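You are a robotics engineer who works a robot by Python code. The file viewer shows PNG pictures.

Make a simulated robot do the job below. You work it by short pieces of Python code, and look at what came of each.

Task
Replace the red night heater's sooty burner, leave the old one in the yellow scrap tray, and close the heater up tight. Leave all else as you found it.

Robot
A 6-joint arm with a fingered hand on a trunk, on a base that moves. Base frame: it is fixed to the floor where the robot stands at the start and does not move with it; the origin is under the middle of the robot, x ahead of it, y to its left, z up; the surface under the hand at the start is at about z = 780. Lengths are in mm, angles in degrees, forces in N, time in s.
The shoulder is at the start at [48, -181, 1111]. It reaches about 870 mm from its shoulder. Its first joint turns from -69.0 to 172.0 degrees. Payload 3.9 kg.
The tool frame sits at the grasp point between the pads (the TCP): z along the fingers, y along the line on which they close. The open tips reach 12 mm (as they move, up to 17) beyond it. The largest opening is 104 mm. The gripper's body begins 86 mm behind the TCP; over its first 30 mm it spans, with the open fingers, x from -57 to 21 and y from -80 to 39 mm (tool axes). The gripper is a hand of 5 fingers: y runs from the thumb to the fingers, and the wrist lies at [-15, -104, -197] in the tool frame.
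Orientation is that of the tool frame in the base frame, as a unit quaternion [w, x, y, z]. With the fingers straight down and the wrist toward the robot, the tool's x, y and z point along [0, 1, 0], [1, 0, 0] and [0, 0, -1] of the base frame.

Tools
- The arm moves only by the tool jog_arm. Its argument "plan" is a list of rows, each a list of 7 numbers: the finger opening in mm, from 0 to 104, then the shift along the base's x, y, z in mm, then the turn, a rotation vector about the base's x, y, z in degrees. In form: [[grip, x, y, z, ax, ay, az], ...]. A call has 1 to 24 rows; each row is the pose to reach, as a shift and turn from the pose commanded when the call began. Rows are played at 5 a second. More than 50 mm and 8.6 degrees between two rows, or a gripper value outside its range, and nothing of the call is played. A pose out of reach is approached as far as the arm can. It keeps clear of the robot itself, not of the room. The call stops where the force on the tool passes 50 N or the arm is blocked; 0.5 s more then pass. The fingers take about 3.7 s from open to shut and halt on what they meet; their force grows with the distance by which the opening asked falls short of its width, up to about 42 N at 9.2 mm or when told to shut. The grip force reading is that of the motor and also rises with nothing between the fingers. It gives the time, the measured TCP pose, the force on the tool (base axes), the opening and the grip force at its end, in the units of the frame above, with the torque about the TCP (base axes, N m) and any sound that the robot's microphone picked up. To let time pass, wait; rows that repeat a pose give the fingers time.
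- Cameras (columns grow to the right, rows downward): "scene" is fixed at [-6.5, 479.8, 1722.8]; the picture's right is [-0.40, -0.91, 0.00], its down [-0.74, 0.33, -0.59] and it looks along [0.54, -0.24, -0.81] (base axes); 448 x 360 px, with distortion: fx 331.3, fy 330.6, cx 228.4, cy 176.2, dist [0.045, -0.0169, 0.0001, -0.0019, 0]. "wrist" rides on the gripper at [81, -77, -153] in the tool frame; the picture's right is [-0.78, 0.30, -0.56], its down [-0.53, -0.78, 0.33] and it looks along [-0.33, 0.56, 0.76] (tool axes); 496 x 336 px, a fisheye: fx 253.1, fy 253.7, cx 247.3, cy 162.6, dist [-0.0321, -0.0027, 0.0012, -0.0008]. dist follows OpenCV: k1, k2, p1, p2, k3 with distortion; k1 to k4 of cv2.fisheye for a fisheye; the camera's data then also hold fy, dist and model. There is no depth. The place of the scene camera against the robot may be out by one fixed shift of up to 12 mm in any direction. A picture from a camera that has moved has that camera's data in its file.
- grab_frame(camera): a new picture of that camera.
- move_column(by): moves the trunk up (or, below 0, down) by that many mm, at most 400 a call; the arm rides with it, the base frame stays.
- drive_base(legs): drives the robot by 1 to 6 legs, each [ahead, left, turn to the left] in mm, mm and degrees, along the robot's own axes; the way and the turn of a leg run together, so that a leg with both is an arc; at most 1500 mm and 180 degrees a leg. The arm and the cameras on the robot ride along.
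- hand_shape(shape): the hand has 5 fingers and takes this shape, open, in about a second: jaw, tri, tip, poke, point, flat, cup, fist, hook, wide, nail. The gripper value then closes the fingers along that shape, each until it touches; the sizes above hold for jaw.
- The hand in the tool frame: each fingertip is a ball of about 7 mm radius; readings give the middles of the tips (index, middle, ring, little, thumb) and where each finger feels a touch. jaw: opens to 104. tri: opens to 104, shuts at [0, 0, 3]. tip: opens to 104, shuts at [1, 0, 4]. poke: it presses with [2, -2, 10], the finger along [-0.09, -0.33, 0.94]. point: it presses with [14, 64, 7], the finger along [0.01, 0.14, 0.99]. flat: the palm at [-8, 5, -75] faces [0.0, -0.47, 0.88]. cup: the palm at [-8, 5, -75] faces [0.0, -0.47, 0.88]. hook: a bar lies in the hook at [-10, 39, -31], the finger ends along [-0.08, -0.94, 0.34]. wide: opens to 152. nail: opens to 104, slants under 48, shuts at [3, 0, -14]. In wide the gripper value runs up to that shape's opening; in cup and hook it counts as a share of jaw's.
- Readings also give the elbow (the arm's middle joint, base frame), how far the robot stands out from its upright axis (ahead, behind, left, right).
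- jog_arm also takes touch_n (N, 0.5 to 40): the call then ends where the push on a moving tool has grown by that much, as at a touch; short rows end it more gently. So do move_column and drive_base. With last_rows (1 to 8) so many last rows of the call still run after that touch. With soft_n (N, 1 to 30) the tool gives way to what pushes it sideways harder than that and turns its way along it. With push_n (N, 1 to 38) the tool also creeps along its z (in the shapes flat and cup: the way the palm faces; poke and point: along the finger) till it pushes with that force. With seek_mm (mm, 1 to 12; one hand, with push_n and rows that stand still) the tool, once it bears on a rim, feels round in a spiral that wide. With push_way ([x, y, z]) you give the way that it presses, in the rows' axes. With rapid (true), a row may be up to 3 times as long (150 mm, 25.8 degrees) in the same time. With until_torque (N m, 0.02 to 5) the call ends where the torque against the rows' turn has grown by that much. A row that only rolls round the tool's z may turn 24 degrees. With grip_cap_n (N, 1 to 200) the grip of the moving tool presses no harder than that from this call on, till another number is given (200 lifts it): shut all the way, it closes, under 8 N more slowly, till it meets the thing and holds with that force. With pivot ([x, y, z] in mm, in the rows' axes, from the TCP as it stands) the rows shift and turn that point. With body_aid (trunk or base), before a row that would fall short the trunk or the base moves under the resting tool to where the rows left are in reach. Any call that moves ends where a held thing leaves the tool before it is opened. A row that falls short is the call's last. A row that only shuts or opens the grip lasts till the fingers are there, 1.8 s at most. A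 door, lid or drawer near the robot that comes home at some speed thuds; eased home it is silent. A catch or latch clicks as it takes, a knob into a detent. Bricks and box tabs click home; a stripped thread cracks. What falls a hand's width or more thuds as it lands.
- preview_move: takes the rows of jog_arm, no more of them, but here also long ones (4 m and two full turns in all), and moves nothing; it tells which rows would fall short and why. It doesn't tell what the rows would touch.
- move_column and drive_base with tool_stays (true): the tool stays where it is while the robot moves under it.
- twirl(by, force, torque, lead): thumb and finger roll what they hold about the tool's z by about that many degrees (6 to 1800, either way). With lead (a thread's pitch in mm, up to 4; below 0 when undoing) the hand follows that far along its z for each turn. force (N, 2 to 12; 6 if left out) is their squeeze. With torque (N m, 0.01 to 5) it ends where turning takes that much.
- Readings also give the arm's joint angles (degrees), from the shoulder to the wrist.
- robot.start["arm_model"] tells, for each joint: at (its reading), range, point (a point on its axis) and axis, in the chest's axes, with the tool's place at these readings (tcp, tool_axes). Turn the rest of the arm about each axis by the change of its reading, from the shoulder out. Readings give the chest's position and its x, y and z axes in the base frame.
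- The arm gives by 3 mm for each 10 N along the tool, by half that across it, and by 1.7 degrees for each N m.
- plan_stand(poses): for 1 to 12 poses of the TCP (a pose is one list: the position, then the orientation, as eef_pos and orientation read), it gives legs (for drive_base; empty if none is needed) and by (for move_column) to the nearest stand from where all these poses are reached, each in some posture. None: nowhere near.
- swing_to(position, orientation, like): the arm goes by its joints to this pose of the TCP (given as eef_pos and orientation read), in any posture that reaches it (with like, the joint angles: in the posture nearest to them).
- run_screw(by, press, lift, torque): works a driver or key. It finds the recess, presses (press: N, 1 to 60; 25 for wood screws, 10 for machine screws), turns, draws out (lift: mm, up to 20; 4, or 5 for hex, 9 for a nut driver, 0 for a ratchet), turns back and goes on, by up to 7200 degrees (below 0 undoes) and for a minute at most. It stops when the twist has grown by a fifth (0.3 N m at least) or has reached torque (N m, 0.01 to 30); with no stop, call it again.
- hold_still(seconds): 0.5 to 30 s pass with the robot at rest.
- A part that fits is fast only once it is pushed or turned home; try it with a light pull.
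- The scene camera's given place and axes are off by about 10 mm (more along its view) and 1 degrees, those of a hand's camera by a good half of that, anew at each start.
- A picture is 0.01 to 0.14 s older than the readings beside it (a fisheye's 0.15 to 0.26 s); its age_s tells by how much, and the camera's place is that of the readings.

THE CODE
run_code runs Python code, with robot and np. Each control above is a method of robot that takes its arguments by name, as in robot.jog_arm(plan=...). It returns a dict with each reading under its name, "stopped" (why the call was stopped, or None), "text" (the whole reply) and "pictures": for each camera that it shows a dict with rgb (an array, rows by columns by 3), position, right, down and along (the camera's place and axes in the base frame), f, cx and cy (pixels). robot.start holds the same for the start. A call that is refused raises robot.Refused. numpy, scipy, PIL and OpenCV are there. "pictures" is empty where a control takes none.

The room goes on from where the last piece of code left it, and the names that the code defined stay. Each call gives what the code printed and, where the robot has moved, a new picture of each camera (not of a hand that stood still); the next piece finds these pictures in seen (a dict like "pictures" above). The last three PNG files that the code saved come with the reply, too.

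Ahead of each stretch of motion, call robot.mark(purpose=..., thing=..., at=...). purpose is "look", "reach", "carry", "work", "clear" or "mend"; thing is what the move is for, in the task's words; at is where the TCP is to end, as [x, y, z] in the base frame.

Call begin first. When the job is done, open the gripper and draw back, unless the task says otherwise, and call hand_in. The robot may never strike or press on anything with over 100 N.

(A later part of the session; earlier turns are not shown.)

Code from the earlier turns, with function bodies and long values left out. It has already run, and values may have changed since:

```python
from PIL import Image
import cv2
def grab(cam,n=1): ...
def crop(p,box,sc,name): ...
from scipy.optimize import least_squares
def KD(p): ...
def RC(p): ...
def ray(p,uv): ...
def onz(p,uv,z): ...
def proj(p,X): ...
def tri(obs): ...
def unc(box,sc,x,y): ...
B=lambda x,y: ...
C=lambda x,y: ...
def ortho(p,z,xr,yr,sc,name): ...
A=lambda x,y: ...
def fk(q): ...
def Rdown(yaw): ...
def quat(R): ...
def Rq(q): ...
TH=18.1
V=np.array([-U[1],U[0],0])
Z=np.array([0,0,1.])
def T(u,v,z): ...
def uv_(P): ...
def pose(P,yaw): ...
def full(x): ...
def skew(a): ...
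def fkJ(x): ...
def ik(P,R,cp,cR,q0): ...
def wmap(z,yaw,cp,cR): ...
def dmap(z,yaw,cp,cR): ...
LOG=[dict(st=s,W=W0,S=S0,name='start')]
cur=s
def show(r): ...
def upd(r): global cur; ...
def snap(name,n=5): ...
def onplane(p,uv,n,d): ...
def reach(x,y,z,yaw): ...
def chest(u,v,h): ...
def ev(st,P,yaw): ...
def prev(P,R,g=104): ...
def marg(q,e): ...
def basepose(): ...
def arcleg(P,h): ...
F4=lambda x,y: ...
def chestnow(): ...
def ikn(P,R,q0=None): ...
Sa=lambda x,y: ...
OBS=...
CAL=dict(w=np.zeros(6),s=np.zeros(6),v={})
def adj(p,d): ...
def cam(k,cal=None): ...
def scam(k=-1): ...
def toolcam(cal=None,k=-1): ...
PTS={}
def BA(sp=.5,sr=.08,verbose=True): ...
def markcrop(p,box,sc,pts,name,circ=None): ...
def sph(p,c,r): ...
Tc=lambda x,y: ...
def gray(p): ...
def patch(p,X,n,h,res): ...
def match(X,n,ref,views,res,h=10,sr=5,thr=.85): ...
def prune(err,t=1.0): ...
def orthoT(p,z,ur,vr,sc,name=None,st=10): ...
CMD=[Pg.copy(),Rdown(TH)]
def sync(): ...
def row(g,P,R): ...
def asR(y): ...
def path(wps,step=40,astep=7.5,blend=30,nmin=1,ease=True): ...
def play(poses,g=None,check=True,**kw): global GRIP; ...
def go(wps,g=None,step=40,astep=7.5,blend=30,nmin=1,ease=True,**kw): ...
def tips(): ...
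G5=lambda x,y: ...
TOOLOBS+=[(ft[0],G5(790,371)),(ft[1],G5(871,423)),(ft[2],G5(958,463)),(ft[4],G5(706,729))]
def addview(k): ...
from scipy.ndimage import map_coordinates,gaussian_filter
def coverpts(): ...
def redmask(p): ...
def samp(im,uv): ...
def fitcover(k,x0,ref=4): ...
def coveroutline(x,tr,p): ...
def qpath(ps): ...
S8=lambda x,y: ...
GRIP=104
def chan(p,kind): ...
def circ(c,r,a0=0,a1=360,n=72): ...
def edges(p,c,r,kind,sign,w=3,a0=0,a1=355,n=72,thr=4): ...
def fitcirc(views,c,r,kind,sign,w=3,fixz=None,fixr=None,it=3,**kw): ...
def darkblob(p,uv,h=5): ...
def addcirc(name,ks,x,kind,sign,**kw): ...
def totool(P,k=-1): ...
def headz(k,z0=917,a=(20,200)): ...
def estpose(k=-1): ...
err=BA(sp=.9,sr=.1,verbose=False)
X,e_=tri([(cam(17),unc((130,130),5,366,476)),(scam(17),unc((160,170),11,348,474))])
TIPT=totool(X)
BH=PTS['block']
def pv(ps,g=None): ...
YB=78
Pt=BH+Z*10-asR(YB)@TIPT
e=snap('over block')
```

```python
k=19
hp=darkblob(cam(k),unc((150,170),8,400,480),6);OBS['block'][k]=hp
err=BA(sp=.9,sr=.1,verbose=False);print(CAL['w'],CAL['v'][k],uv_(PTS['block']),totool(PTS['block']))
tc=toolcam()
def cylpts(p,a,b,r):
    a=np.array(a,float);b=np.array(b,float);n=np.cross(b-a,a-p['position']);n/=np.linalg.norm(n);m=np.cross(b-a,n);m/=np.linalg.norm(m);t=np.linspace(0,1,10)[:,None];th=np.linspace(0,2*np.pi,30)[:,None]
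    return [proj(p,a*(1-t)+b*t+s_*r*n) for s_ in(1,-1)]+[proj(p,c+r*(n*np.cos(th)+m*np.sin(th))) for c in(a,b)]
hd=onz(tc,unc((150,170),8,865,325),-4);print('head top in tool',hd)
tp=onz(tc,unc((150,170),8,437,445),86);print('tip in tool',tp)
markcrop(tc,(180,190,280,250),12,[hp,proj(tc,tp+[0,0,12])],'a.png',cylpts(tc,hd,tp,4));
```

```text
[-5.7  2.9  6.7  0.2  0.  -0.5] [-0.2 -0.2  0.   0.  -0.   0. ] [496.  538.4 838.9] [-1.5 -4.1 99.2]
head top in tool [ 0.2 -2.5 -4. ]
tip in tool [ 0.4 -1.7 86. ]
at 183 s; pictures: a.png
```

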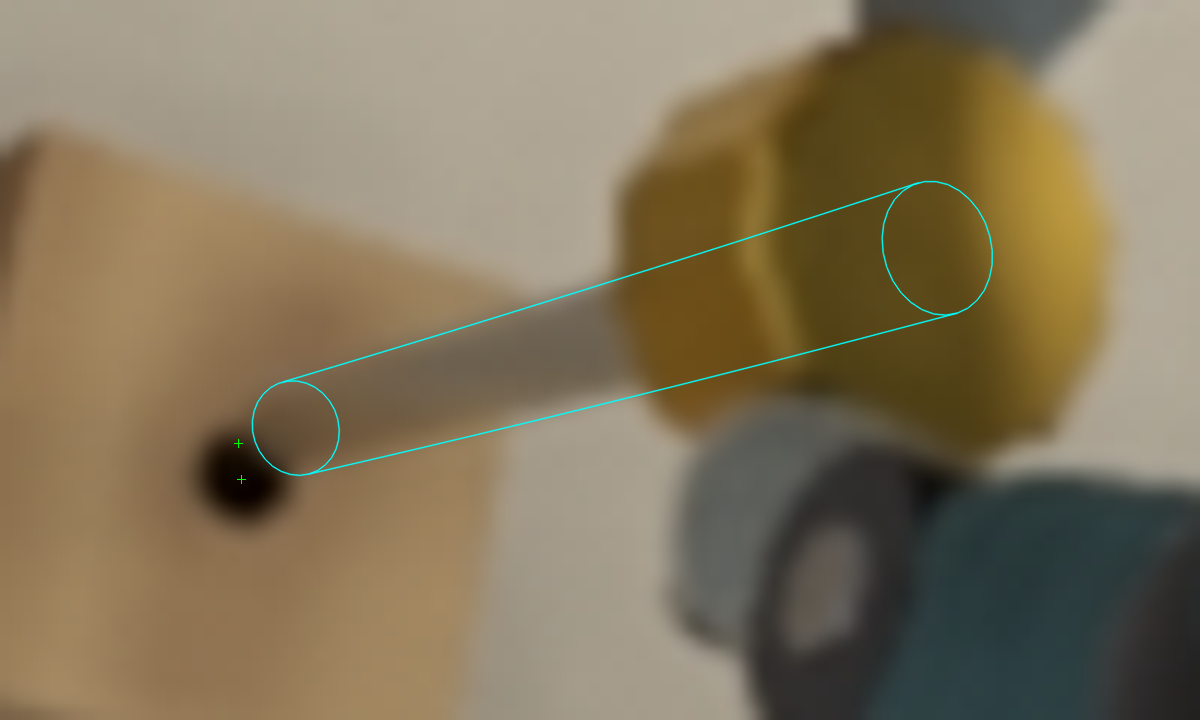

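```python
d=CMD[1]@np.array([-2.0,-2.4,0]);P1=CMD[0]+d
r=play([(P1-Z*z,CMD[1]) for z in(4,7,10,12,14,16,18,21,25,30)],touch_n=2.5)
e=snap('in block')
crop(e['W'],(150,170,290,280),8,'a.png');crop(e['S'],(70,260,150,350),10,'b.png')
```

```text
stopped: stopped in row 4: the force on the tool changed by as much as was asked; the commanded pose now lies on the row's line, as far along as the tool got | t 184.5 pos [306.7, 666.0, 931.8] uv [498.4 537.8 931.8] yaw/tilt [96.1 -0.2 -0. ] F [0.0, -0.9, -1.6] M [-0.03, 0.01, 0.02] w 20.9 gf 10.2 q [24.5, -7.3, 0.0, 95.8, 25.2, -99.0, -51.1]
    {'touch': [[0.0, 11.6, 3.7], None, None, None, [-0.9, -14.6, 2.9]], "joints allow a turn about the tool's z of": [10.0, -40.0], 'stopped in row 4': "the force on the tool changed by as much as was asked; the commanded pose now lies on the row's line, as far along as the tool got"}
log 20 in block
at 185 s; pictures: scene, wrist, a.png, b.png
```

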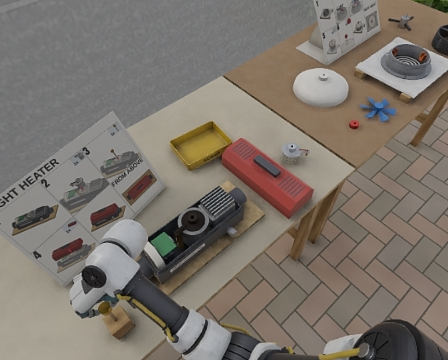

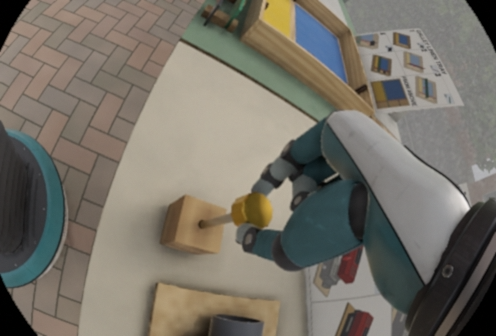

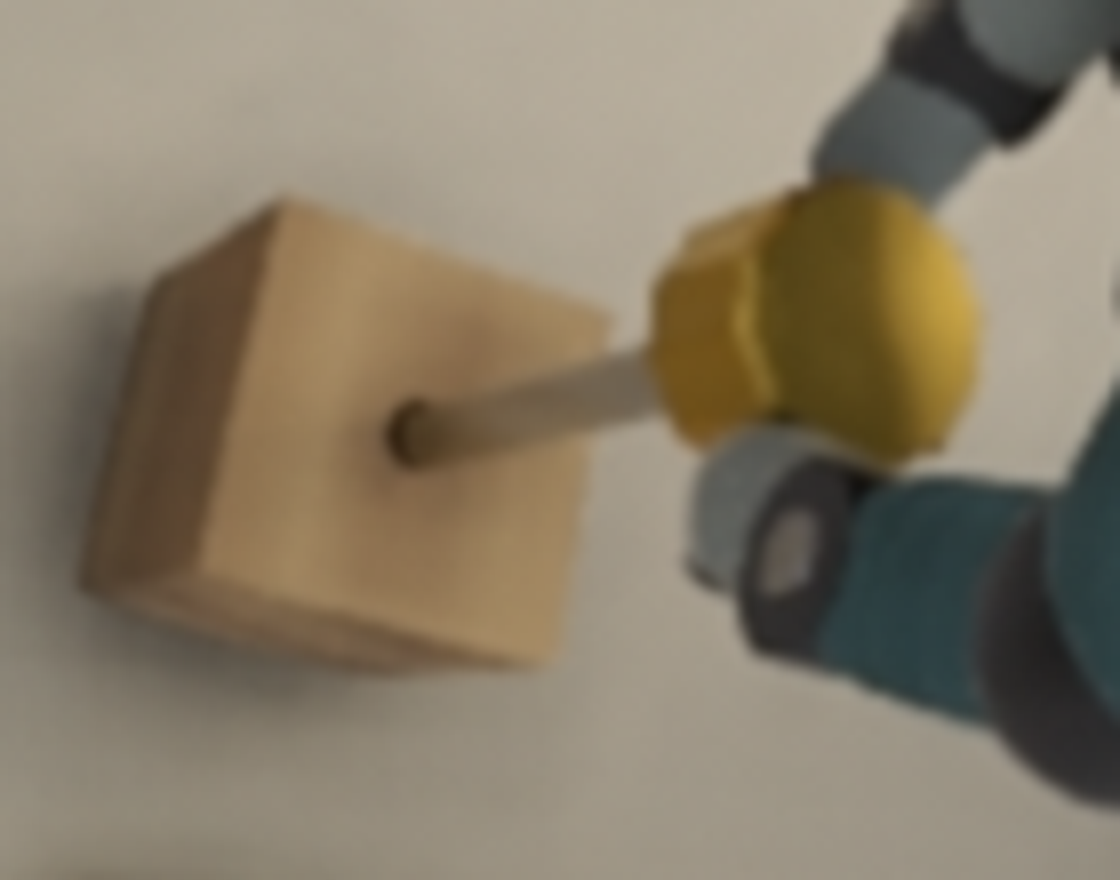

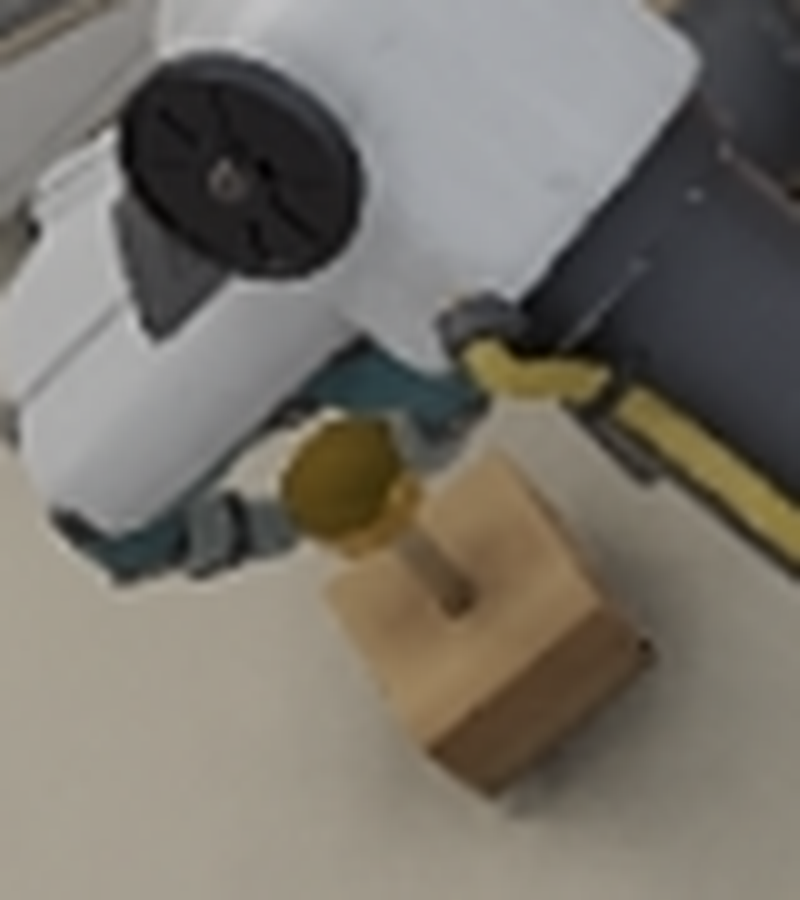

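```python
def alignpatch(k0,k1,c,h,mask=None):
    # shift of a horizontal patch (world mm) between two views
    g=np.arange(-h,h+.1,.7);P=np.array([T(a,b,0) for a in g for b in g])+c
    p0,p1=cam(k0),cam(k1);uv0=proj(p0,P);uv1=proj(p1,P)
    ok=np.ones(len(P),bool) if mask is None else (samp(mask,uv0)<.1)&(samp(mask,uv1)<.1)
    P=P[ok];a=samp(gaussian_filter(gray(p0),.8),uv0[ok]);a=(a-a.mean())/a.std();im=gaussian_filter(gray(p1),.8).astype(float)
    def f(x):
        b=samp(im,proj(p1,P+T(x[0]-100,x[1]-100,0)));return (b-b.mean())/b.std()-a
    res=least_squares(f,[100,100.],diff_step=1e-3);return T(*(res.x-100),0)
M=np.zeros((336,496));cv2.line(M,(198,230),(250,211),1,20);cv2.circle(M,(200,230),9,1,-1)
d=alignpatch(19,20,PTS['block'],30,M);print(uv_(d));H=totool(PTS['block']+d,20);print('hole in tool',H)
tc=toolcam();p=dict(tc);p['rgb']=np.clip((tc['rgb'].astype(float)-30)*1.7,0,255).astype(np.uint8)
markcrop(p,(190,205,240,240),22,[proj(tc,H)],'a.png',[proj(cam(20),circ(PTS['block']+d,4.3))]);
p=dict(toolcam(k=17));p['rgb']=np.clip((LOG[17]['W']['rgb']*.5+LOG[18]['W']['rgb']*.5-10)*2.6,0,255).astype(np.uint8)
markcrop(p,(190,205,240,240),22,[proj(tc,H)],'b.png',[proj(cam(20),circ(PTS['block']+d,4.3))]);
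```

```text
[1.2 0.2 0. ]
hole in tool [ 0.7 -0.2 93.1]
at 185 s; pictures: a.png, b.png
```

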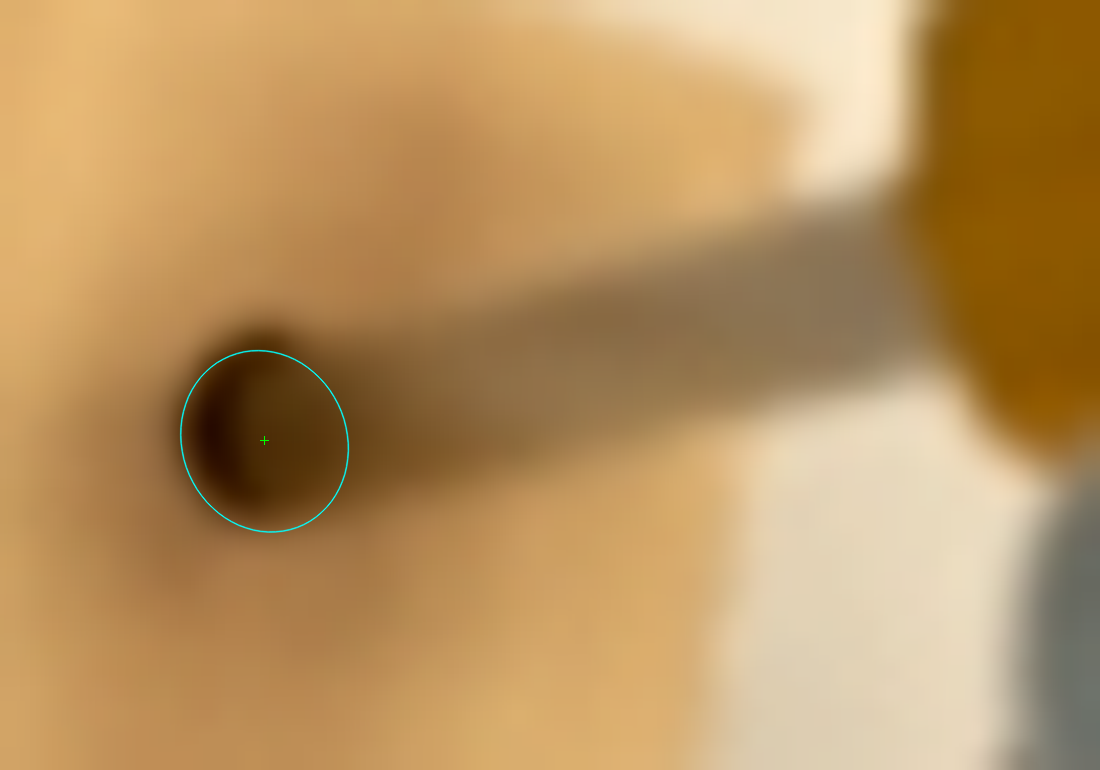

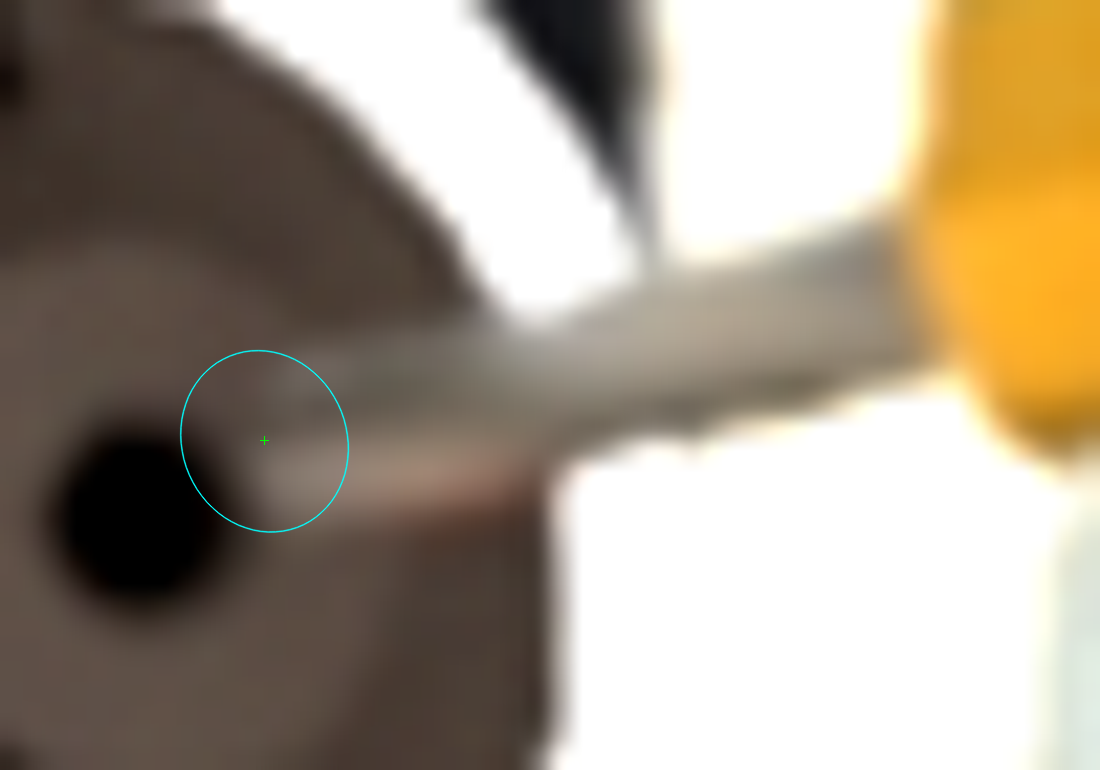

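```python
CMD[0]=estpose()[0];CMD[1]=asR(YB)
P1=CMD[0]+CMD[1]@np.array([.5,0,0])
r=play([(P1-Z*z,CMD[1]) for z in(1,2,3,4,5,6,7,8,9.5,11,13,16,20)],touch_n=4)
e=snap('in block')
crop(e['W'],(150,170,290,280),8,'a.png')
```

```text
stopped: None | t 187.5 pos [305.0, 667.1, 912.2] uv [497.2 539.3 912.2] yaw/tilt [96.2 -0.2 -0. ] F [-0.4, 0.7, -1.6] M [-0.01, -0.04, -0.01] w 20.9 gf 9.5 q [23.4, -7.2, 0.0, 93.7, 25.0, -96.2, -52.6]
    {'touch': [[0.2, 12.5, 3.7], None, None, None, [0.6, -14.5, 3.4]], "joints allow a turn about the tool's z of": [10.0, -50.0]}
log 21 in block
at 188 s; pictures: scene, wrist, a.png
```

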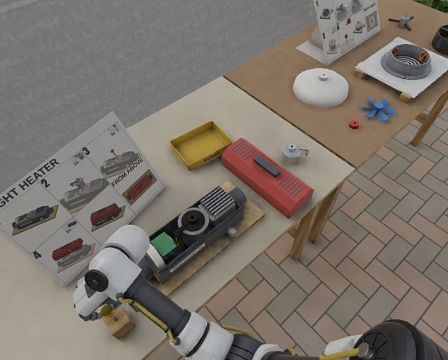

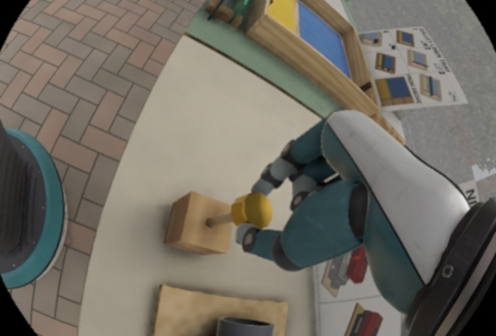

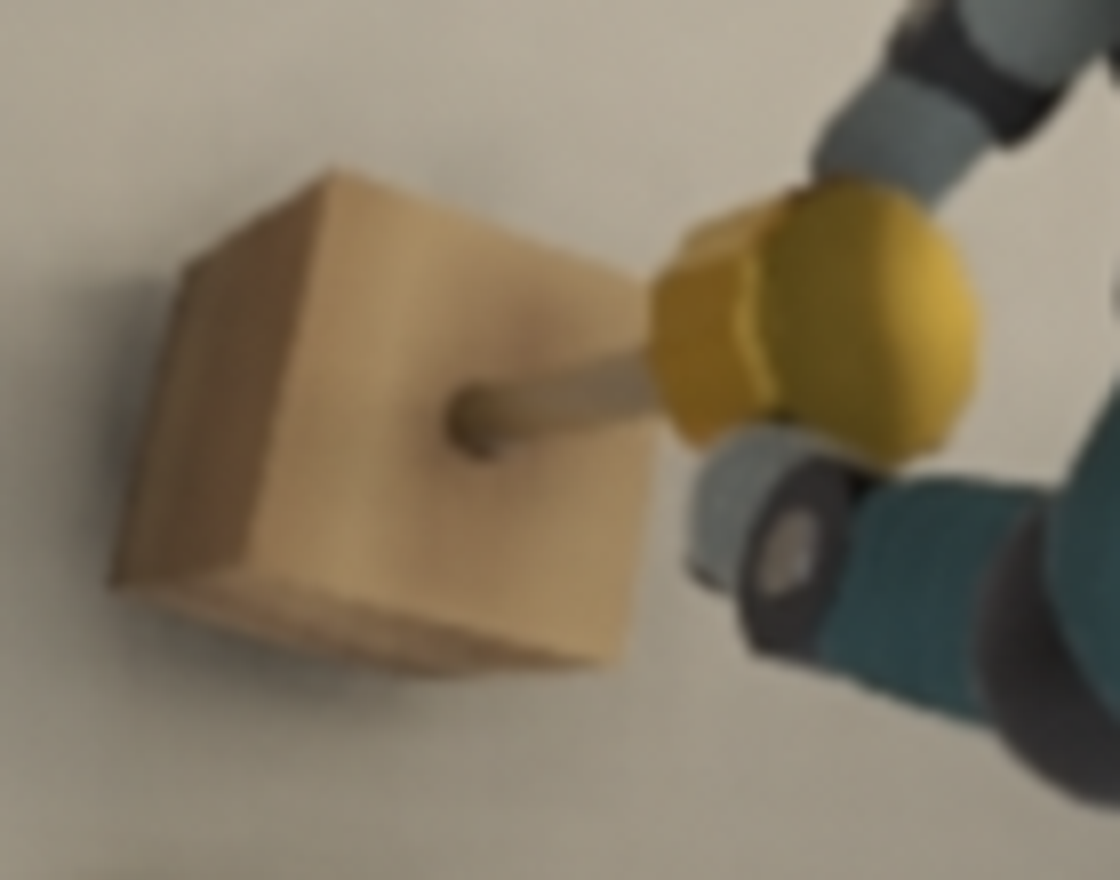

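```python
P1=CMD[0].copy()
r=play([(P1-Z*z,CMD[1]) for z in(5,10,15,20,24,27,30,33,36,38,40,42,44,46,48,50)],touch_n=3.5)
e=snap('screw home in block')
crop(e['W'],(150,170,290,280),8,'a.png')
```

```text
stopped: stopped in row 8: the force on the tool changed by as much as was asked; the commanded pose now lies on the row's line, as far along as the tool got | t 189.7 pos [305.1, 666.3, 883.9] uv [497.  538.5 883.9] yaw/tilt [96.2 -0.   0.1] F [-0.5, -0.8, -1.9] M [0.0, 0.01, -0.02] w 20.9 gf 10.5 q [22.4, -6.9, 0.0, 89.9, 25.1, -91.9, -54.7]
    {'touch': [[0.1, 11.9, 3.8], None, None, None, [-0.7, -14.6, 2.9]], "joints allow a turn about the tool's z of": [10.0, -90.0], 'stopped in row 8': "the force on the tool changed by as much as was asked; the commanded pose now lies on the row's line, as far along as the tool got"}
log 22 screw home in block
at 190 s; pictures: scene, wrist, a.png
```

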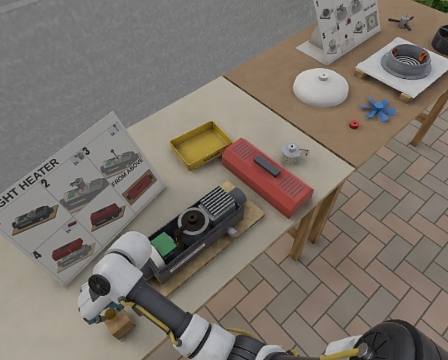

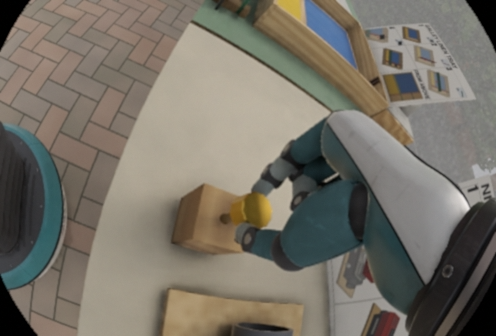

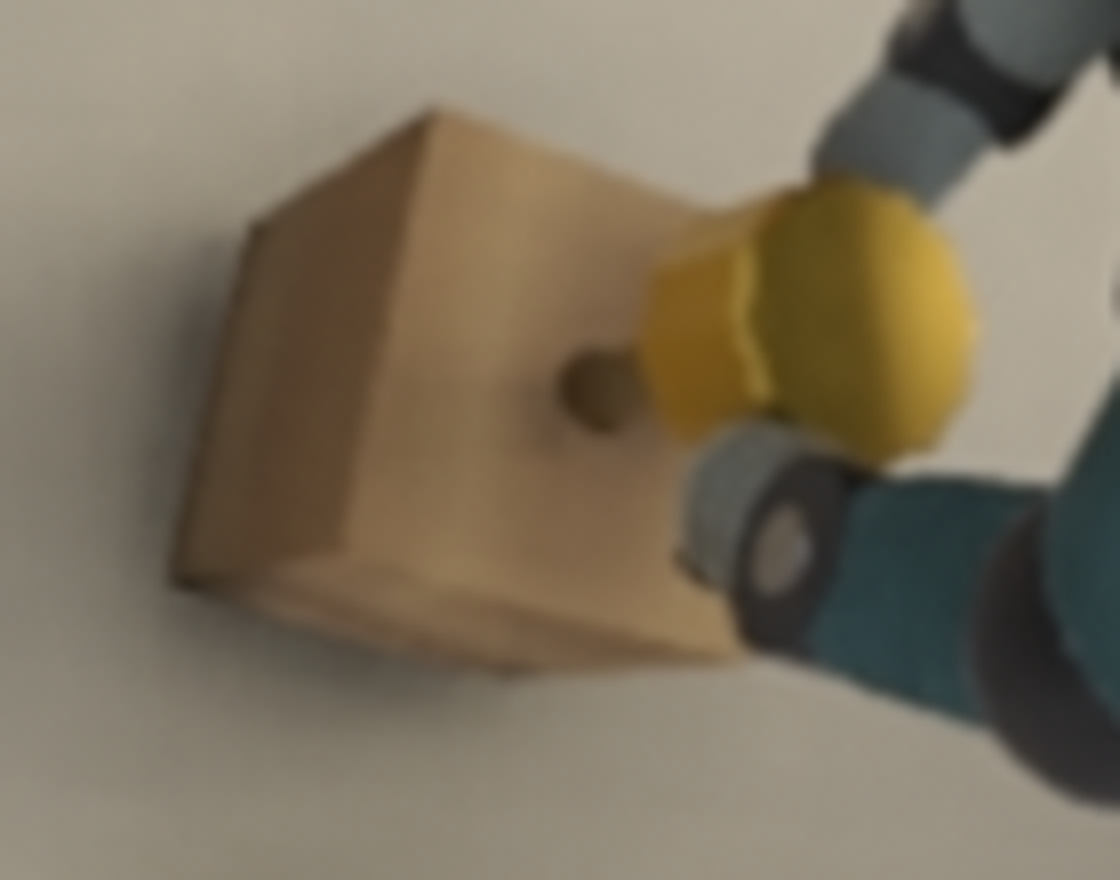

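```python
CMD[0]=np.r_[P1[:2],estpose()[0][2]];CMD[1]=asR(YB);BLOCKCMD=CMD[0].copy();print(uv_(BLOCKCMD))
robot.mark(purpose='clear',thing="burner's thumb screw",at=T(510,480,965).tolist())
r=play([tuple(CMD)],g=40)
e=snap('screw released')
r=go([(CMD[0]+Z*50,YB),(T(520,440,975),55)],step=36,blend=20)
e=snap('left screw')
for st in[(70,60,15),(70,100,20),(70,140,20),(60,100,25),(80,140,15),(80,180,20),(70,160,25)]:
    print(st,[(n,round(ev(st,P,y)[0])) for n,P,y in[('tray',T(812,5,845),-20),('tray up',T(812,5,930),-20),('new',T(579,-206,842),85),('new up',T(579,-206,980),85),('mid',T(700,-120,950),35)]])
```

```text
[497.6 538.1 883.5]
stopped: None | t 191.2 pos [305.5, 666.4, 884.3] uv [497.4 538.5 884.3] yaw/tilt [96.2 -0.1  0.1] F [0.4, -0.4, 0.2] M [0.03, -0.01, 0.0] w 39.2 gf 0.1 q [22.4, -6.9, 0.0, 89.9, 25.2, -91.9, -54.7]
    {'mean force': [-0.14, -0.22, -0.41], "joints allow a turn about the tool's z of": [10.0, -90.0]}
log 23 screw released
stopped: None | t 193.0 pos [357.7, 578.0, 976.3] uv [519.6 438.3 976.3] yaw/tilt [73.3 -0.2  0.3] F [1.2, 0.7, -0.7] M [-0.03, -0.01, -0.01] w 39.2 gf 0.0 q [20.9, 6.9, 0.0, 108.8, 29.2, -97.3, -27.1]
    {"joints allow a turn about the tool's z of": [40.0, -50.0]}
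log 24 left screw
(70, 60, 15) [('tray', -24), ('tray up', 10), ('new', 28), ('new up', 24), ('mid', 36)]
(70, 100, 20) [('tray', -10), ('tray up', 28), ('new', 30), ('new up', 6), ('mid', 42)]
(70, 140, 20) [('tray', 5), ('tray up', 32), ('new', 28), ('new up', 3), ('mid', 36)]
(60, 100, 25) [('tray', 5), ('tray up', 32), ('new', 22), ('new up', -5), ('mid', 32)]
(80, 140, 15) [('tray', -10), ('tray up', 26), ('new', 28), ('new up', 17), ('mid', 40)]
(80, 180, 20) [('tray', 19), ('tray up', 36), ('new', 25), ('new up', -3), ('mid', 29)]
(70, 160, 25) [('tray', 22), ('tray up', 40), ('new', 18), ('new up', -22), ('mid', 20)]
at 193 s; pictures: scene, wrist
```

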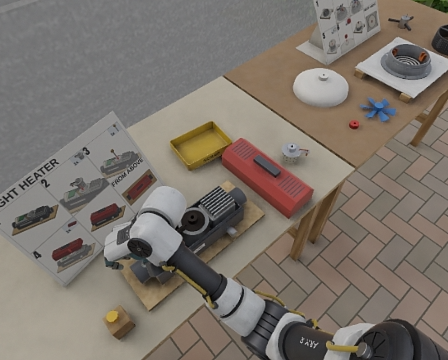

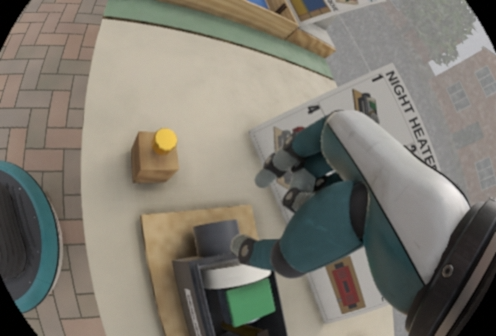

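```python
HUB=T(564,238,900)
robot.mark(purpose='reach',thing="sooty burner",at=T(564,238,894).tolist())
r=upd(robot.hand_shape(shape='tri'));print(r['fingertips']);GRIP=104
r=go([(T(555,300,975),10),(T(564,238,945),-40),(T(564,238,922),-45)],g=42,step=42,astep=8,blend=25)
e=snap('over old burner');print(cur['fingertips'])
crop(e['W'],(130,130,330,310),5,'a.png')
```

```text
stopped: None | t 193.9 pos [357.7, 578.1, 976.3] uv [519.6 438.4 976.3] yaw/tilt [73.3 -0.2  0.1] F [-0.6, -0.1, 0.2] M [-0.03, -0.03, -0.03] w 91.9 gf 0.1 q [20.9, 6.9, 0.0, 108.8, 29.2, -97.3, -27.2]
[[6.7, 54.1, 4.1], [-8.1, 52.1, 3.4], [-24.9, -6.2, -55.0], [-36.4, -8.3, -62.1], [1.4, -58.7, 1.0]]
stopped: None | t 197.3 pos [463.0, 401.1, 923.8] uv [564.7 237.4 923.8] yaw/tilt [-26.9  -0.2   0. ] F [0.1, 0.2, -0.1] M [0.02, 0.04, 0.0] w 40.8 gf 0.1 q [17.2, 13.1, 0.0, 92.2, -19.1, -89.5, 56.6]
    {"joints allow a turn about the tool's z of": [60.0, -180.0]}
log 25 over old burner
[[9.2, 27.9, 4.8], [-9.1, 28.1, 4.1], [-24.9, -6.2, -55.0], [-37.8, -9.1, -62.6], [-0.1, -29.7, 2.9]]
at 197 s; pictures: scene, wrist, a.png
```

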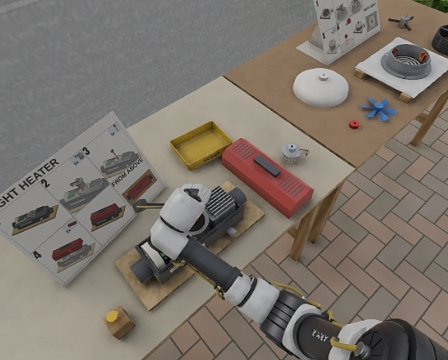

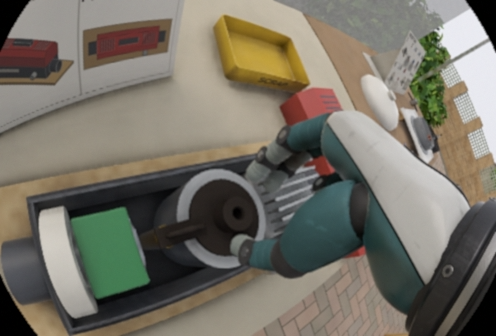

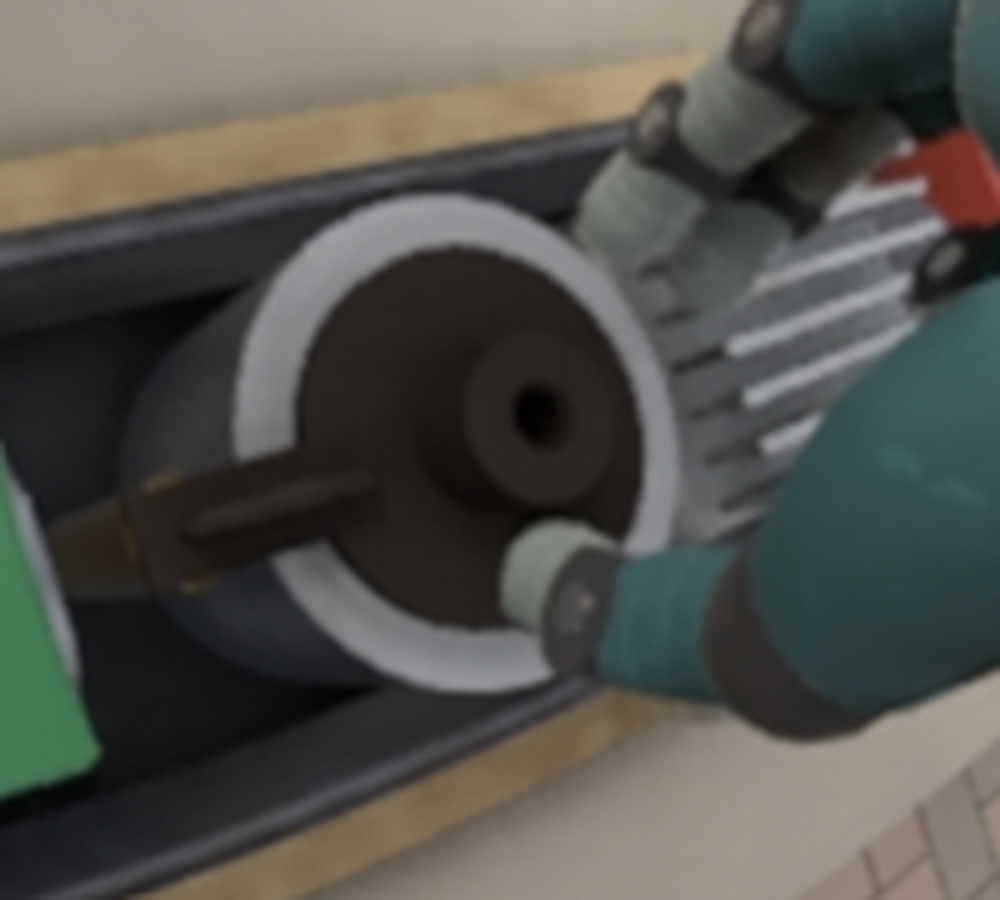

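```python
k=25
OBS['hub'][k]=unc((130,130),5,540,417)
addcirc('ring',[(k,-110,170)],np.r_[564,238,879.5,44],'g',-1)
addview(k);err=BA(sp=1.,sr=.1,verbose=False);prune(err);print(np.round(CAL['w'],2).tolist())
for n in('hub','ring','head','block','bhole'):print(n,uv_(PTS[n]),[round(float(err[n,k]),2) for k in OBS[n]])
print(totool(PTS['hub'],k))
xf=fitcirc([(cam(25),-100,70),(cam(25),110,180),(cam(17),110,330),(cam(15),110,280),(cam(11),110,430),(cam(13),110,200)],T(564,238,881),34,'g',1,2)
print('new flange');xn=fitcirc([(cam(9),-20,160),(cam(8),-60,160),(cam(2),-110,190)],T(579,-206,829),34,'b',-1,4,thr=2)
print(proj(toolcam(),np.array([t[0] for t in TOOLOBS]))-np.array([t[1] for t in TOOLOBS]))
def bright(p,g=.55): return dict(p,rgb=(255*(p['rgb']/255)**g).astype(np.uint8))
Image.fromarray(np.hstack([orthoT(bright(cam(k)),882,(515,615),(220,320),5,None) for k in(17,25,12)])).save('a.png')
Image.fromarray(np.hstack([orthoT(cam(k),830,(510,620),(-270,-165),5,None) for k in(0,2,9)])).save('b.png')
```

```text
circle [564.45, 237.81, 879.5, 44.15] n [68] med 0.12
matched 4
[-6.06, 2.86, 6.13, 0.19, 0.12, -0.55]
hub [564.3 238.5 900.2] [0.14, 0.18, 0.06]
ring [564.3 237.7 878.9] [0.07, 0.14, 0.07, 0.31, 0.22, 0.11, 0.24, 0.42]
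head [564.8 237.3 914.1] [0.12, 0.17, 0.02, 0.11]
block [495.9 538.1 839.1] [0.22, 0.26, 0.21, 0.1, 0.26, 0.36, 0.18, 0.04]
bhole [ 579.9 -205.8  847.8] [0.18, 0.08, 0.29, 0.09]
[ 0.4  0.6 24.3]
circle [564.39, 237.75, 880.59, 34.14] n [72, 62, 72, 72, 72, 72] med 0.26
new flange
circle [580.01, -206.21, 828.88, 34.03] n [65, 70, 67] med 0.21
[[ 0.7 -0.2]
 [-1.  -1.1]
 [-0.6  0.2]
 [ 0.5  0.2]
 [ 0.7  0. ]
 [-0.4 -0.3]
 [-0.7 -0.1]
 [-0.7  0.8]]
at 197 s; pictures: a.png, b.png
```

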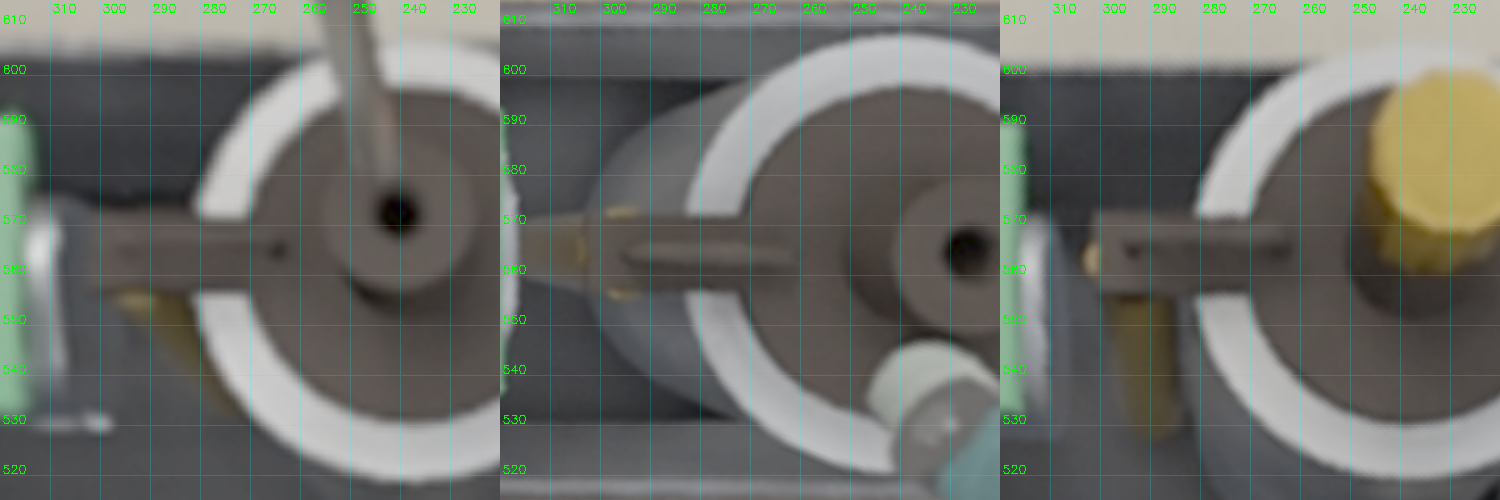

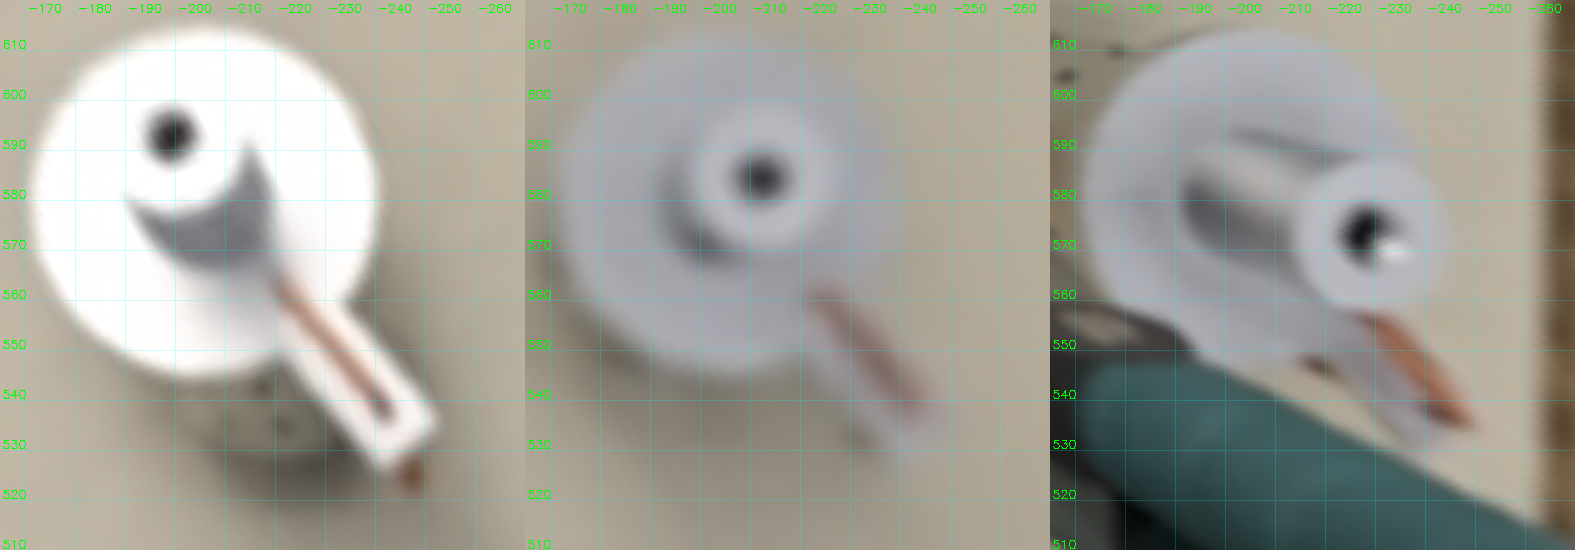

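```python
P1=CMD[0].copy()
r=go([(P1-Z*29.3,-45)],step=12,g=38)
r=play([tuple(CMD)],g=0,grip_cap_n=25)
e=snap('old gripped');print(cur['fingertips']);BURNCMD=CMD[0].copy()
crop(e['W'],(130,130,330,310),5,'a.png')
```

```text
stopped: None | t 198.5 pos [461.5, 401.0, 894.5] uv [563.2 237.8 894.5] yaw/tilt [-26.9  -0.2   0. ] F [0.0, 0.3, -0.1] M [-0.05, 0.05, 0.01] w 38.3 gf 0.1 q [15.7, 12.4, 0.0, 88.7, -19.8, -84.9, 58.5]
    {"joints allow a turn about the tool's z of": [100.0, -170.0]}
stopped: None | t 200.2 pos [461.6, 401.3, 894.9] uv [563.4 238.  894.9] yaw/tilt [-26.9  -0.1   0.2] F [-0.3, 0.3, 0.6] M [0.01, -0.05, -0.02] w 19.6 gf 17.9 q [15.7, 12.4, 0.0, 88.7, -19.8, -84.9, 58.5]
    {'mean force': [0.26, -0.01, 0.03], 'touch': [[6.8, 11.7, 3.8], [-7.7, 10.7, 3.4], None, None, [0.9, -15.0, 3.6]], "joints allow a turn about the tool's z of": [100.0, -170.0]}
log 26 old gripped
[[8.8, 15.5, 4.1], [-9.1, 15.4, 2.9], [-24.6, -6.6, -60.3], [-36.0, -6.7, -66.4], [0.9, -18.0, 3.6]]
at 200 s; pictures: scene, wrist, a.png
```

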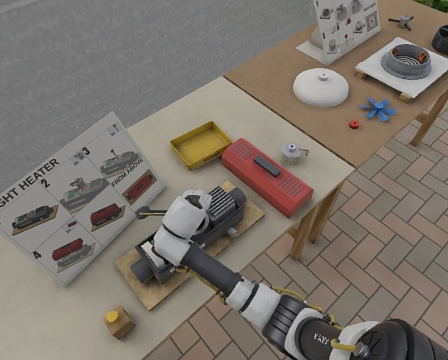

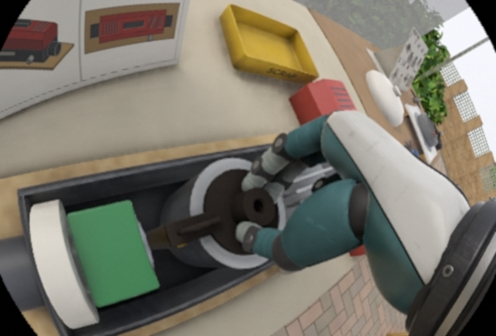

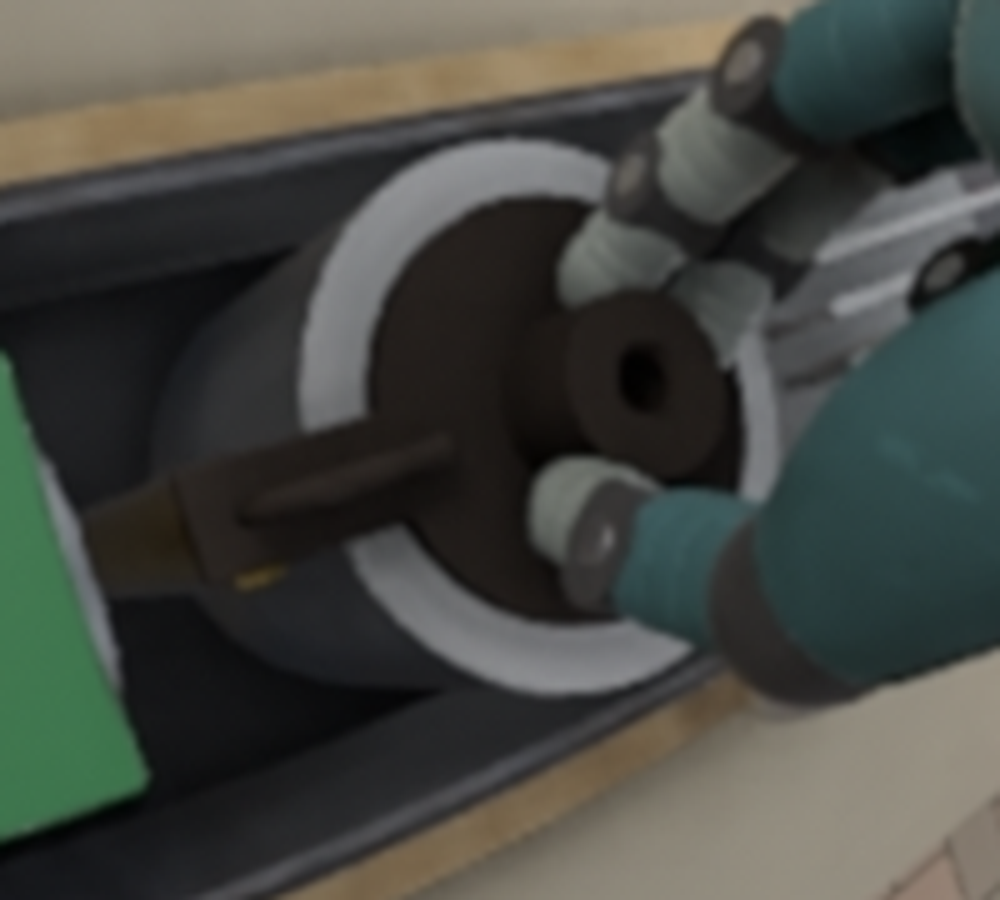

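```python
robot.mark(purpose='carry',thing="sooty burner",at=T(815,0,847).tolist())
P1=CMD[0].copy()
r=play([(P1+Z*z,CMD[1]) for z in(1.5,4,8,13,20,29,40,52,66,80,90,95)])
e=snap('old out')
crop(e['W'],(100,130,330,310),5,'a.png')
```

```text
stopped: None | t 203.1 pos [462.6, 401.6, 988.9] uv [564.5 238.  988.9] yaw/tilt [-26.9  -0.2   0. ] F [-0.1, 0.5, -2.0] M [0.04, 0.0, -0.02] w 17.0 gf 24.8 q [21.9, 14.4, 0.0, 98.7, -18.0, -99.7, 52.0]
    {'touch': [[8.1, 12.8, 4.3], [-6.6, 11.0, 3.2], None, None, [1.9, -12.8, 2.6]], "joints allow a turn about the tool's z of": [40.0, -150.0]}
log 27 old out
at 203 s; pictures: scene, wrist, a.png
```

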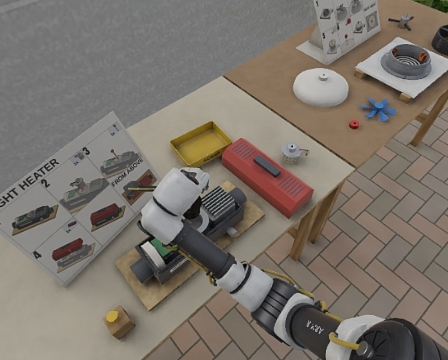

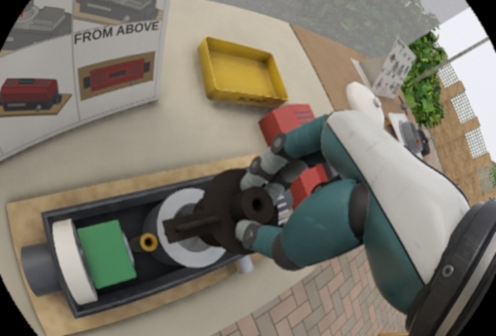

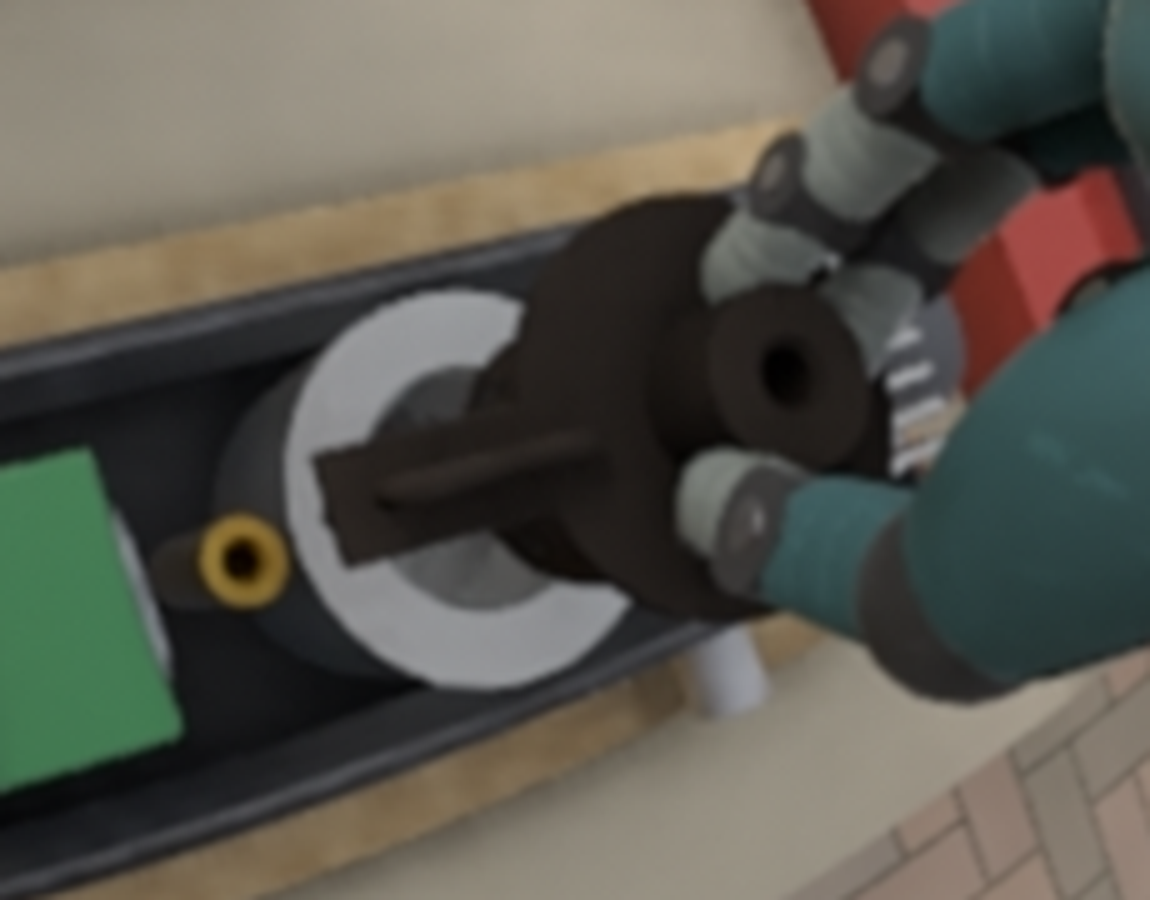

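```python
k=27
addcirc('ring',[(k,0,200)],np.r_[564,238,879,44],'g',-1)
addview(k);err=BA(sp=1.,sr=.1,verbose=False);prune(err)
xs=fitcirc([cam(27)],onz(cam(27),unc((100,130),5,244,561),875),9,'y',-1,3,fixz=875)
xb=fitcirc([(cam(27),20,70),(cam(27),130,200)],T(564.3,237.7,879),25,'g',1,3,fixz=879)
print('fin',uv_(tri([(cam(11),unc((40,90),4,712,681)),(scam(8),unc((160,190),14,758,345))])[0]))
Image.fromarray(np.hstack([orthoT(cam(k),818,(720,930),(-120,120),2,None,20) for k in(10,2,27)])).save('a.png')
for st in[(72,160,20),(72,170,21),(75,150,19)]:
    print(st,[(n,round(ev(st,P,y)[0])) for n,P,y in[('tray',T(812,-15,843),-25),('tray',T(812,-15,843),-15),('tray',T(812,-15,843),-40),('new',T(580,-206,842),85),('new up',T(580,-206,900),85),('new up2',T(580,-190,970),50),('mid',T(700,-120,930),35)]])
```

```text
circle [563.81, 236.82, 879.0, 44.63] n [72] med 0.09
matched 7
circle [564.06, 293.14, 875.0, 9.36] n [72] med 0.09
circle [563.76, 238.22, 879.0, 26.99] n [50, 72] med 0.09
fin [534.  185.6 891.3]
(72, 160, 20) [('tray', 6), ('tray', 14), ('tray', -6), ('new', 27), ('new up', 18), ('new up2', -33), ('mid', 35)]
(72, 170, 21) [('tray', 11), ('tray', 17), ('tray', -3), ('new', 25), ('new up', 15), ('new up2', -38), ('mid', 31)]
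(75, 150, 19) [('tray', 5), ('tray', 13), ('tray', -7), ('new', 28), ('new up', 19), ('new up2', -23), ('mid', 38)]
at 203 s; pictures: a.png
```

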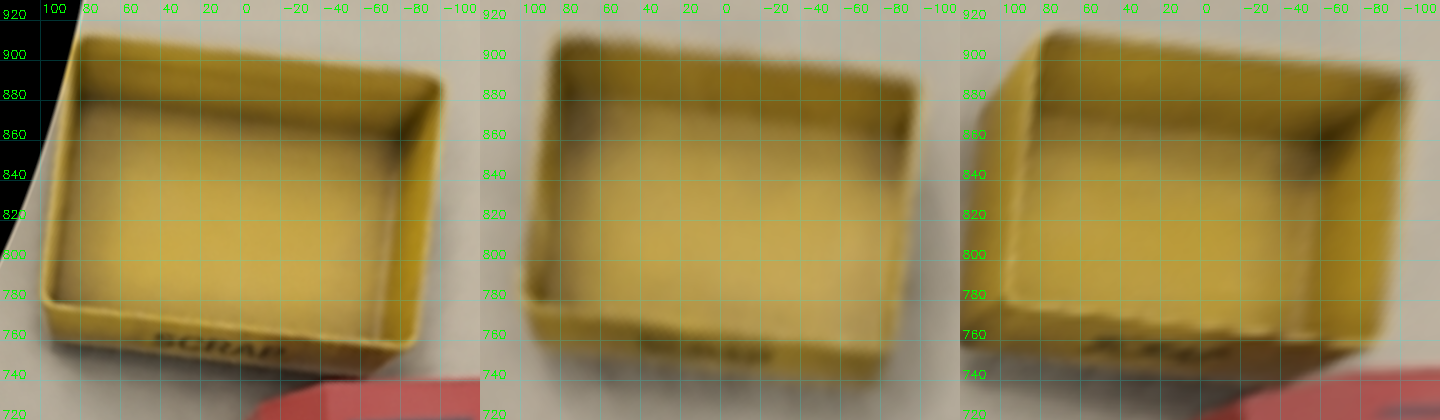

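```python
STANDX=basepose()
leg=arcleg(T(78,178,0),TH+22);print(leg)
r=upd(robot.drive_base(legs=[leg]));print(uv_(np.r_[basepose()[0],0]),basepose()[1]-TH)
e=snap('standY')
CMD[0],CMD[1]=estpose()
ps=path([(T(790,-8,950),-22),(T(822,-5,900),-20),(T(822,-5,840),-20)],30,blend=25);print(pv(ps));qpath(ps[-3:])
```

```text
[-17.47945057913206, -320.36362439460567, 5.566099699421017]
stopped: None | t 205.9 pos [639.8, 194.7, 991.2] uv [668.6 -13.7 991.2] yaw/tilt [-21.8  -0.2   0. ] F [0.1, -1.0, -1.4] M [-0.03, 0.02, 0.0] w 16.9 gf 25.1 q [22.0, 14.0, 0.0, 98.8, -18.4, -99.8, 51.9]
    {'touch': [[8.6, 12.0, 4.2], [-6.9, 10.4, 3.4], None, None, [2.0, -12.9, 3.8]]}
[ 73.7 177.5   0. ] 21.495772617060886
log 28 standY
every row is in reach
[822.  -5. 872.] [ 46.8  14.4   0.   33.5 -12.6 -50.1  39.2] 0.0 [ 414.2   29.4 1121.6]
[822.  -5. 850.] [ 49.7  13.9   0.   23.5 -15.1 -43.2  41.6] 0.1 [ 422.8   35.7 1134.3]
[822.  -5. 840.] [ 52.9  13.7   0.   15.  -17.6 -37.9  43.9] 0.1 [ 431.8   40.5 1149.1]
at 206 s; pictures: scene, wrist
```

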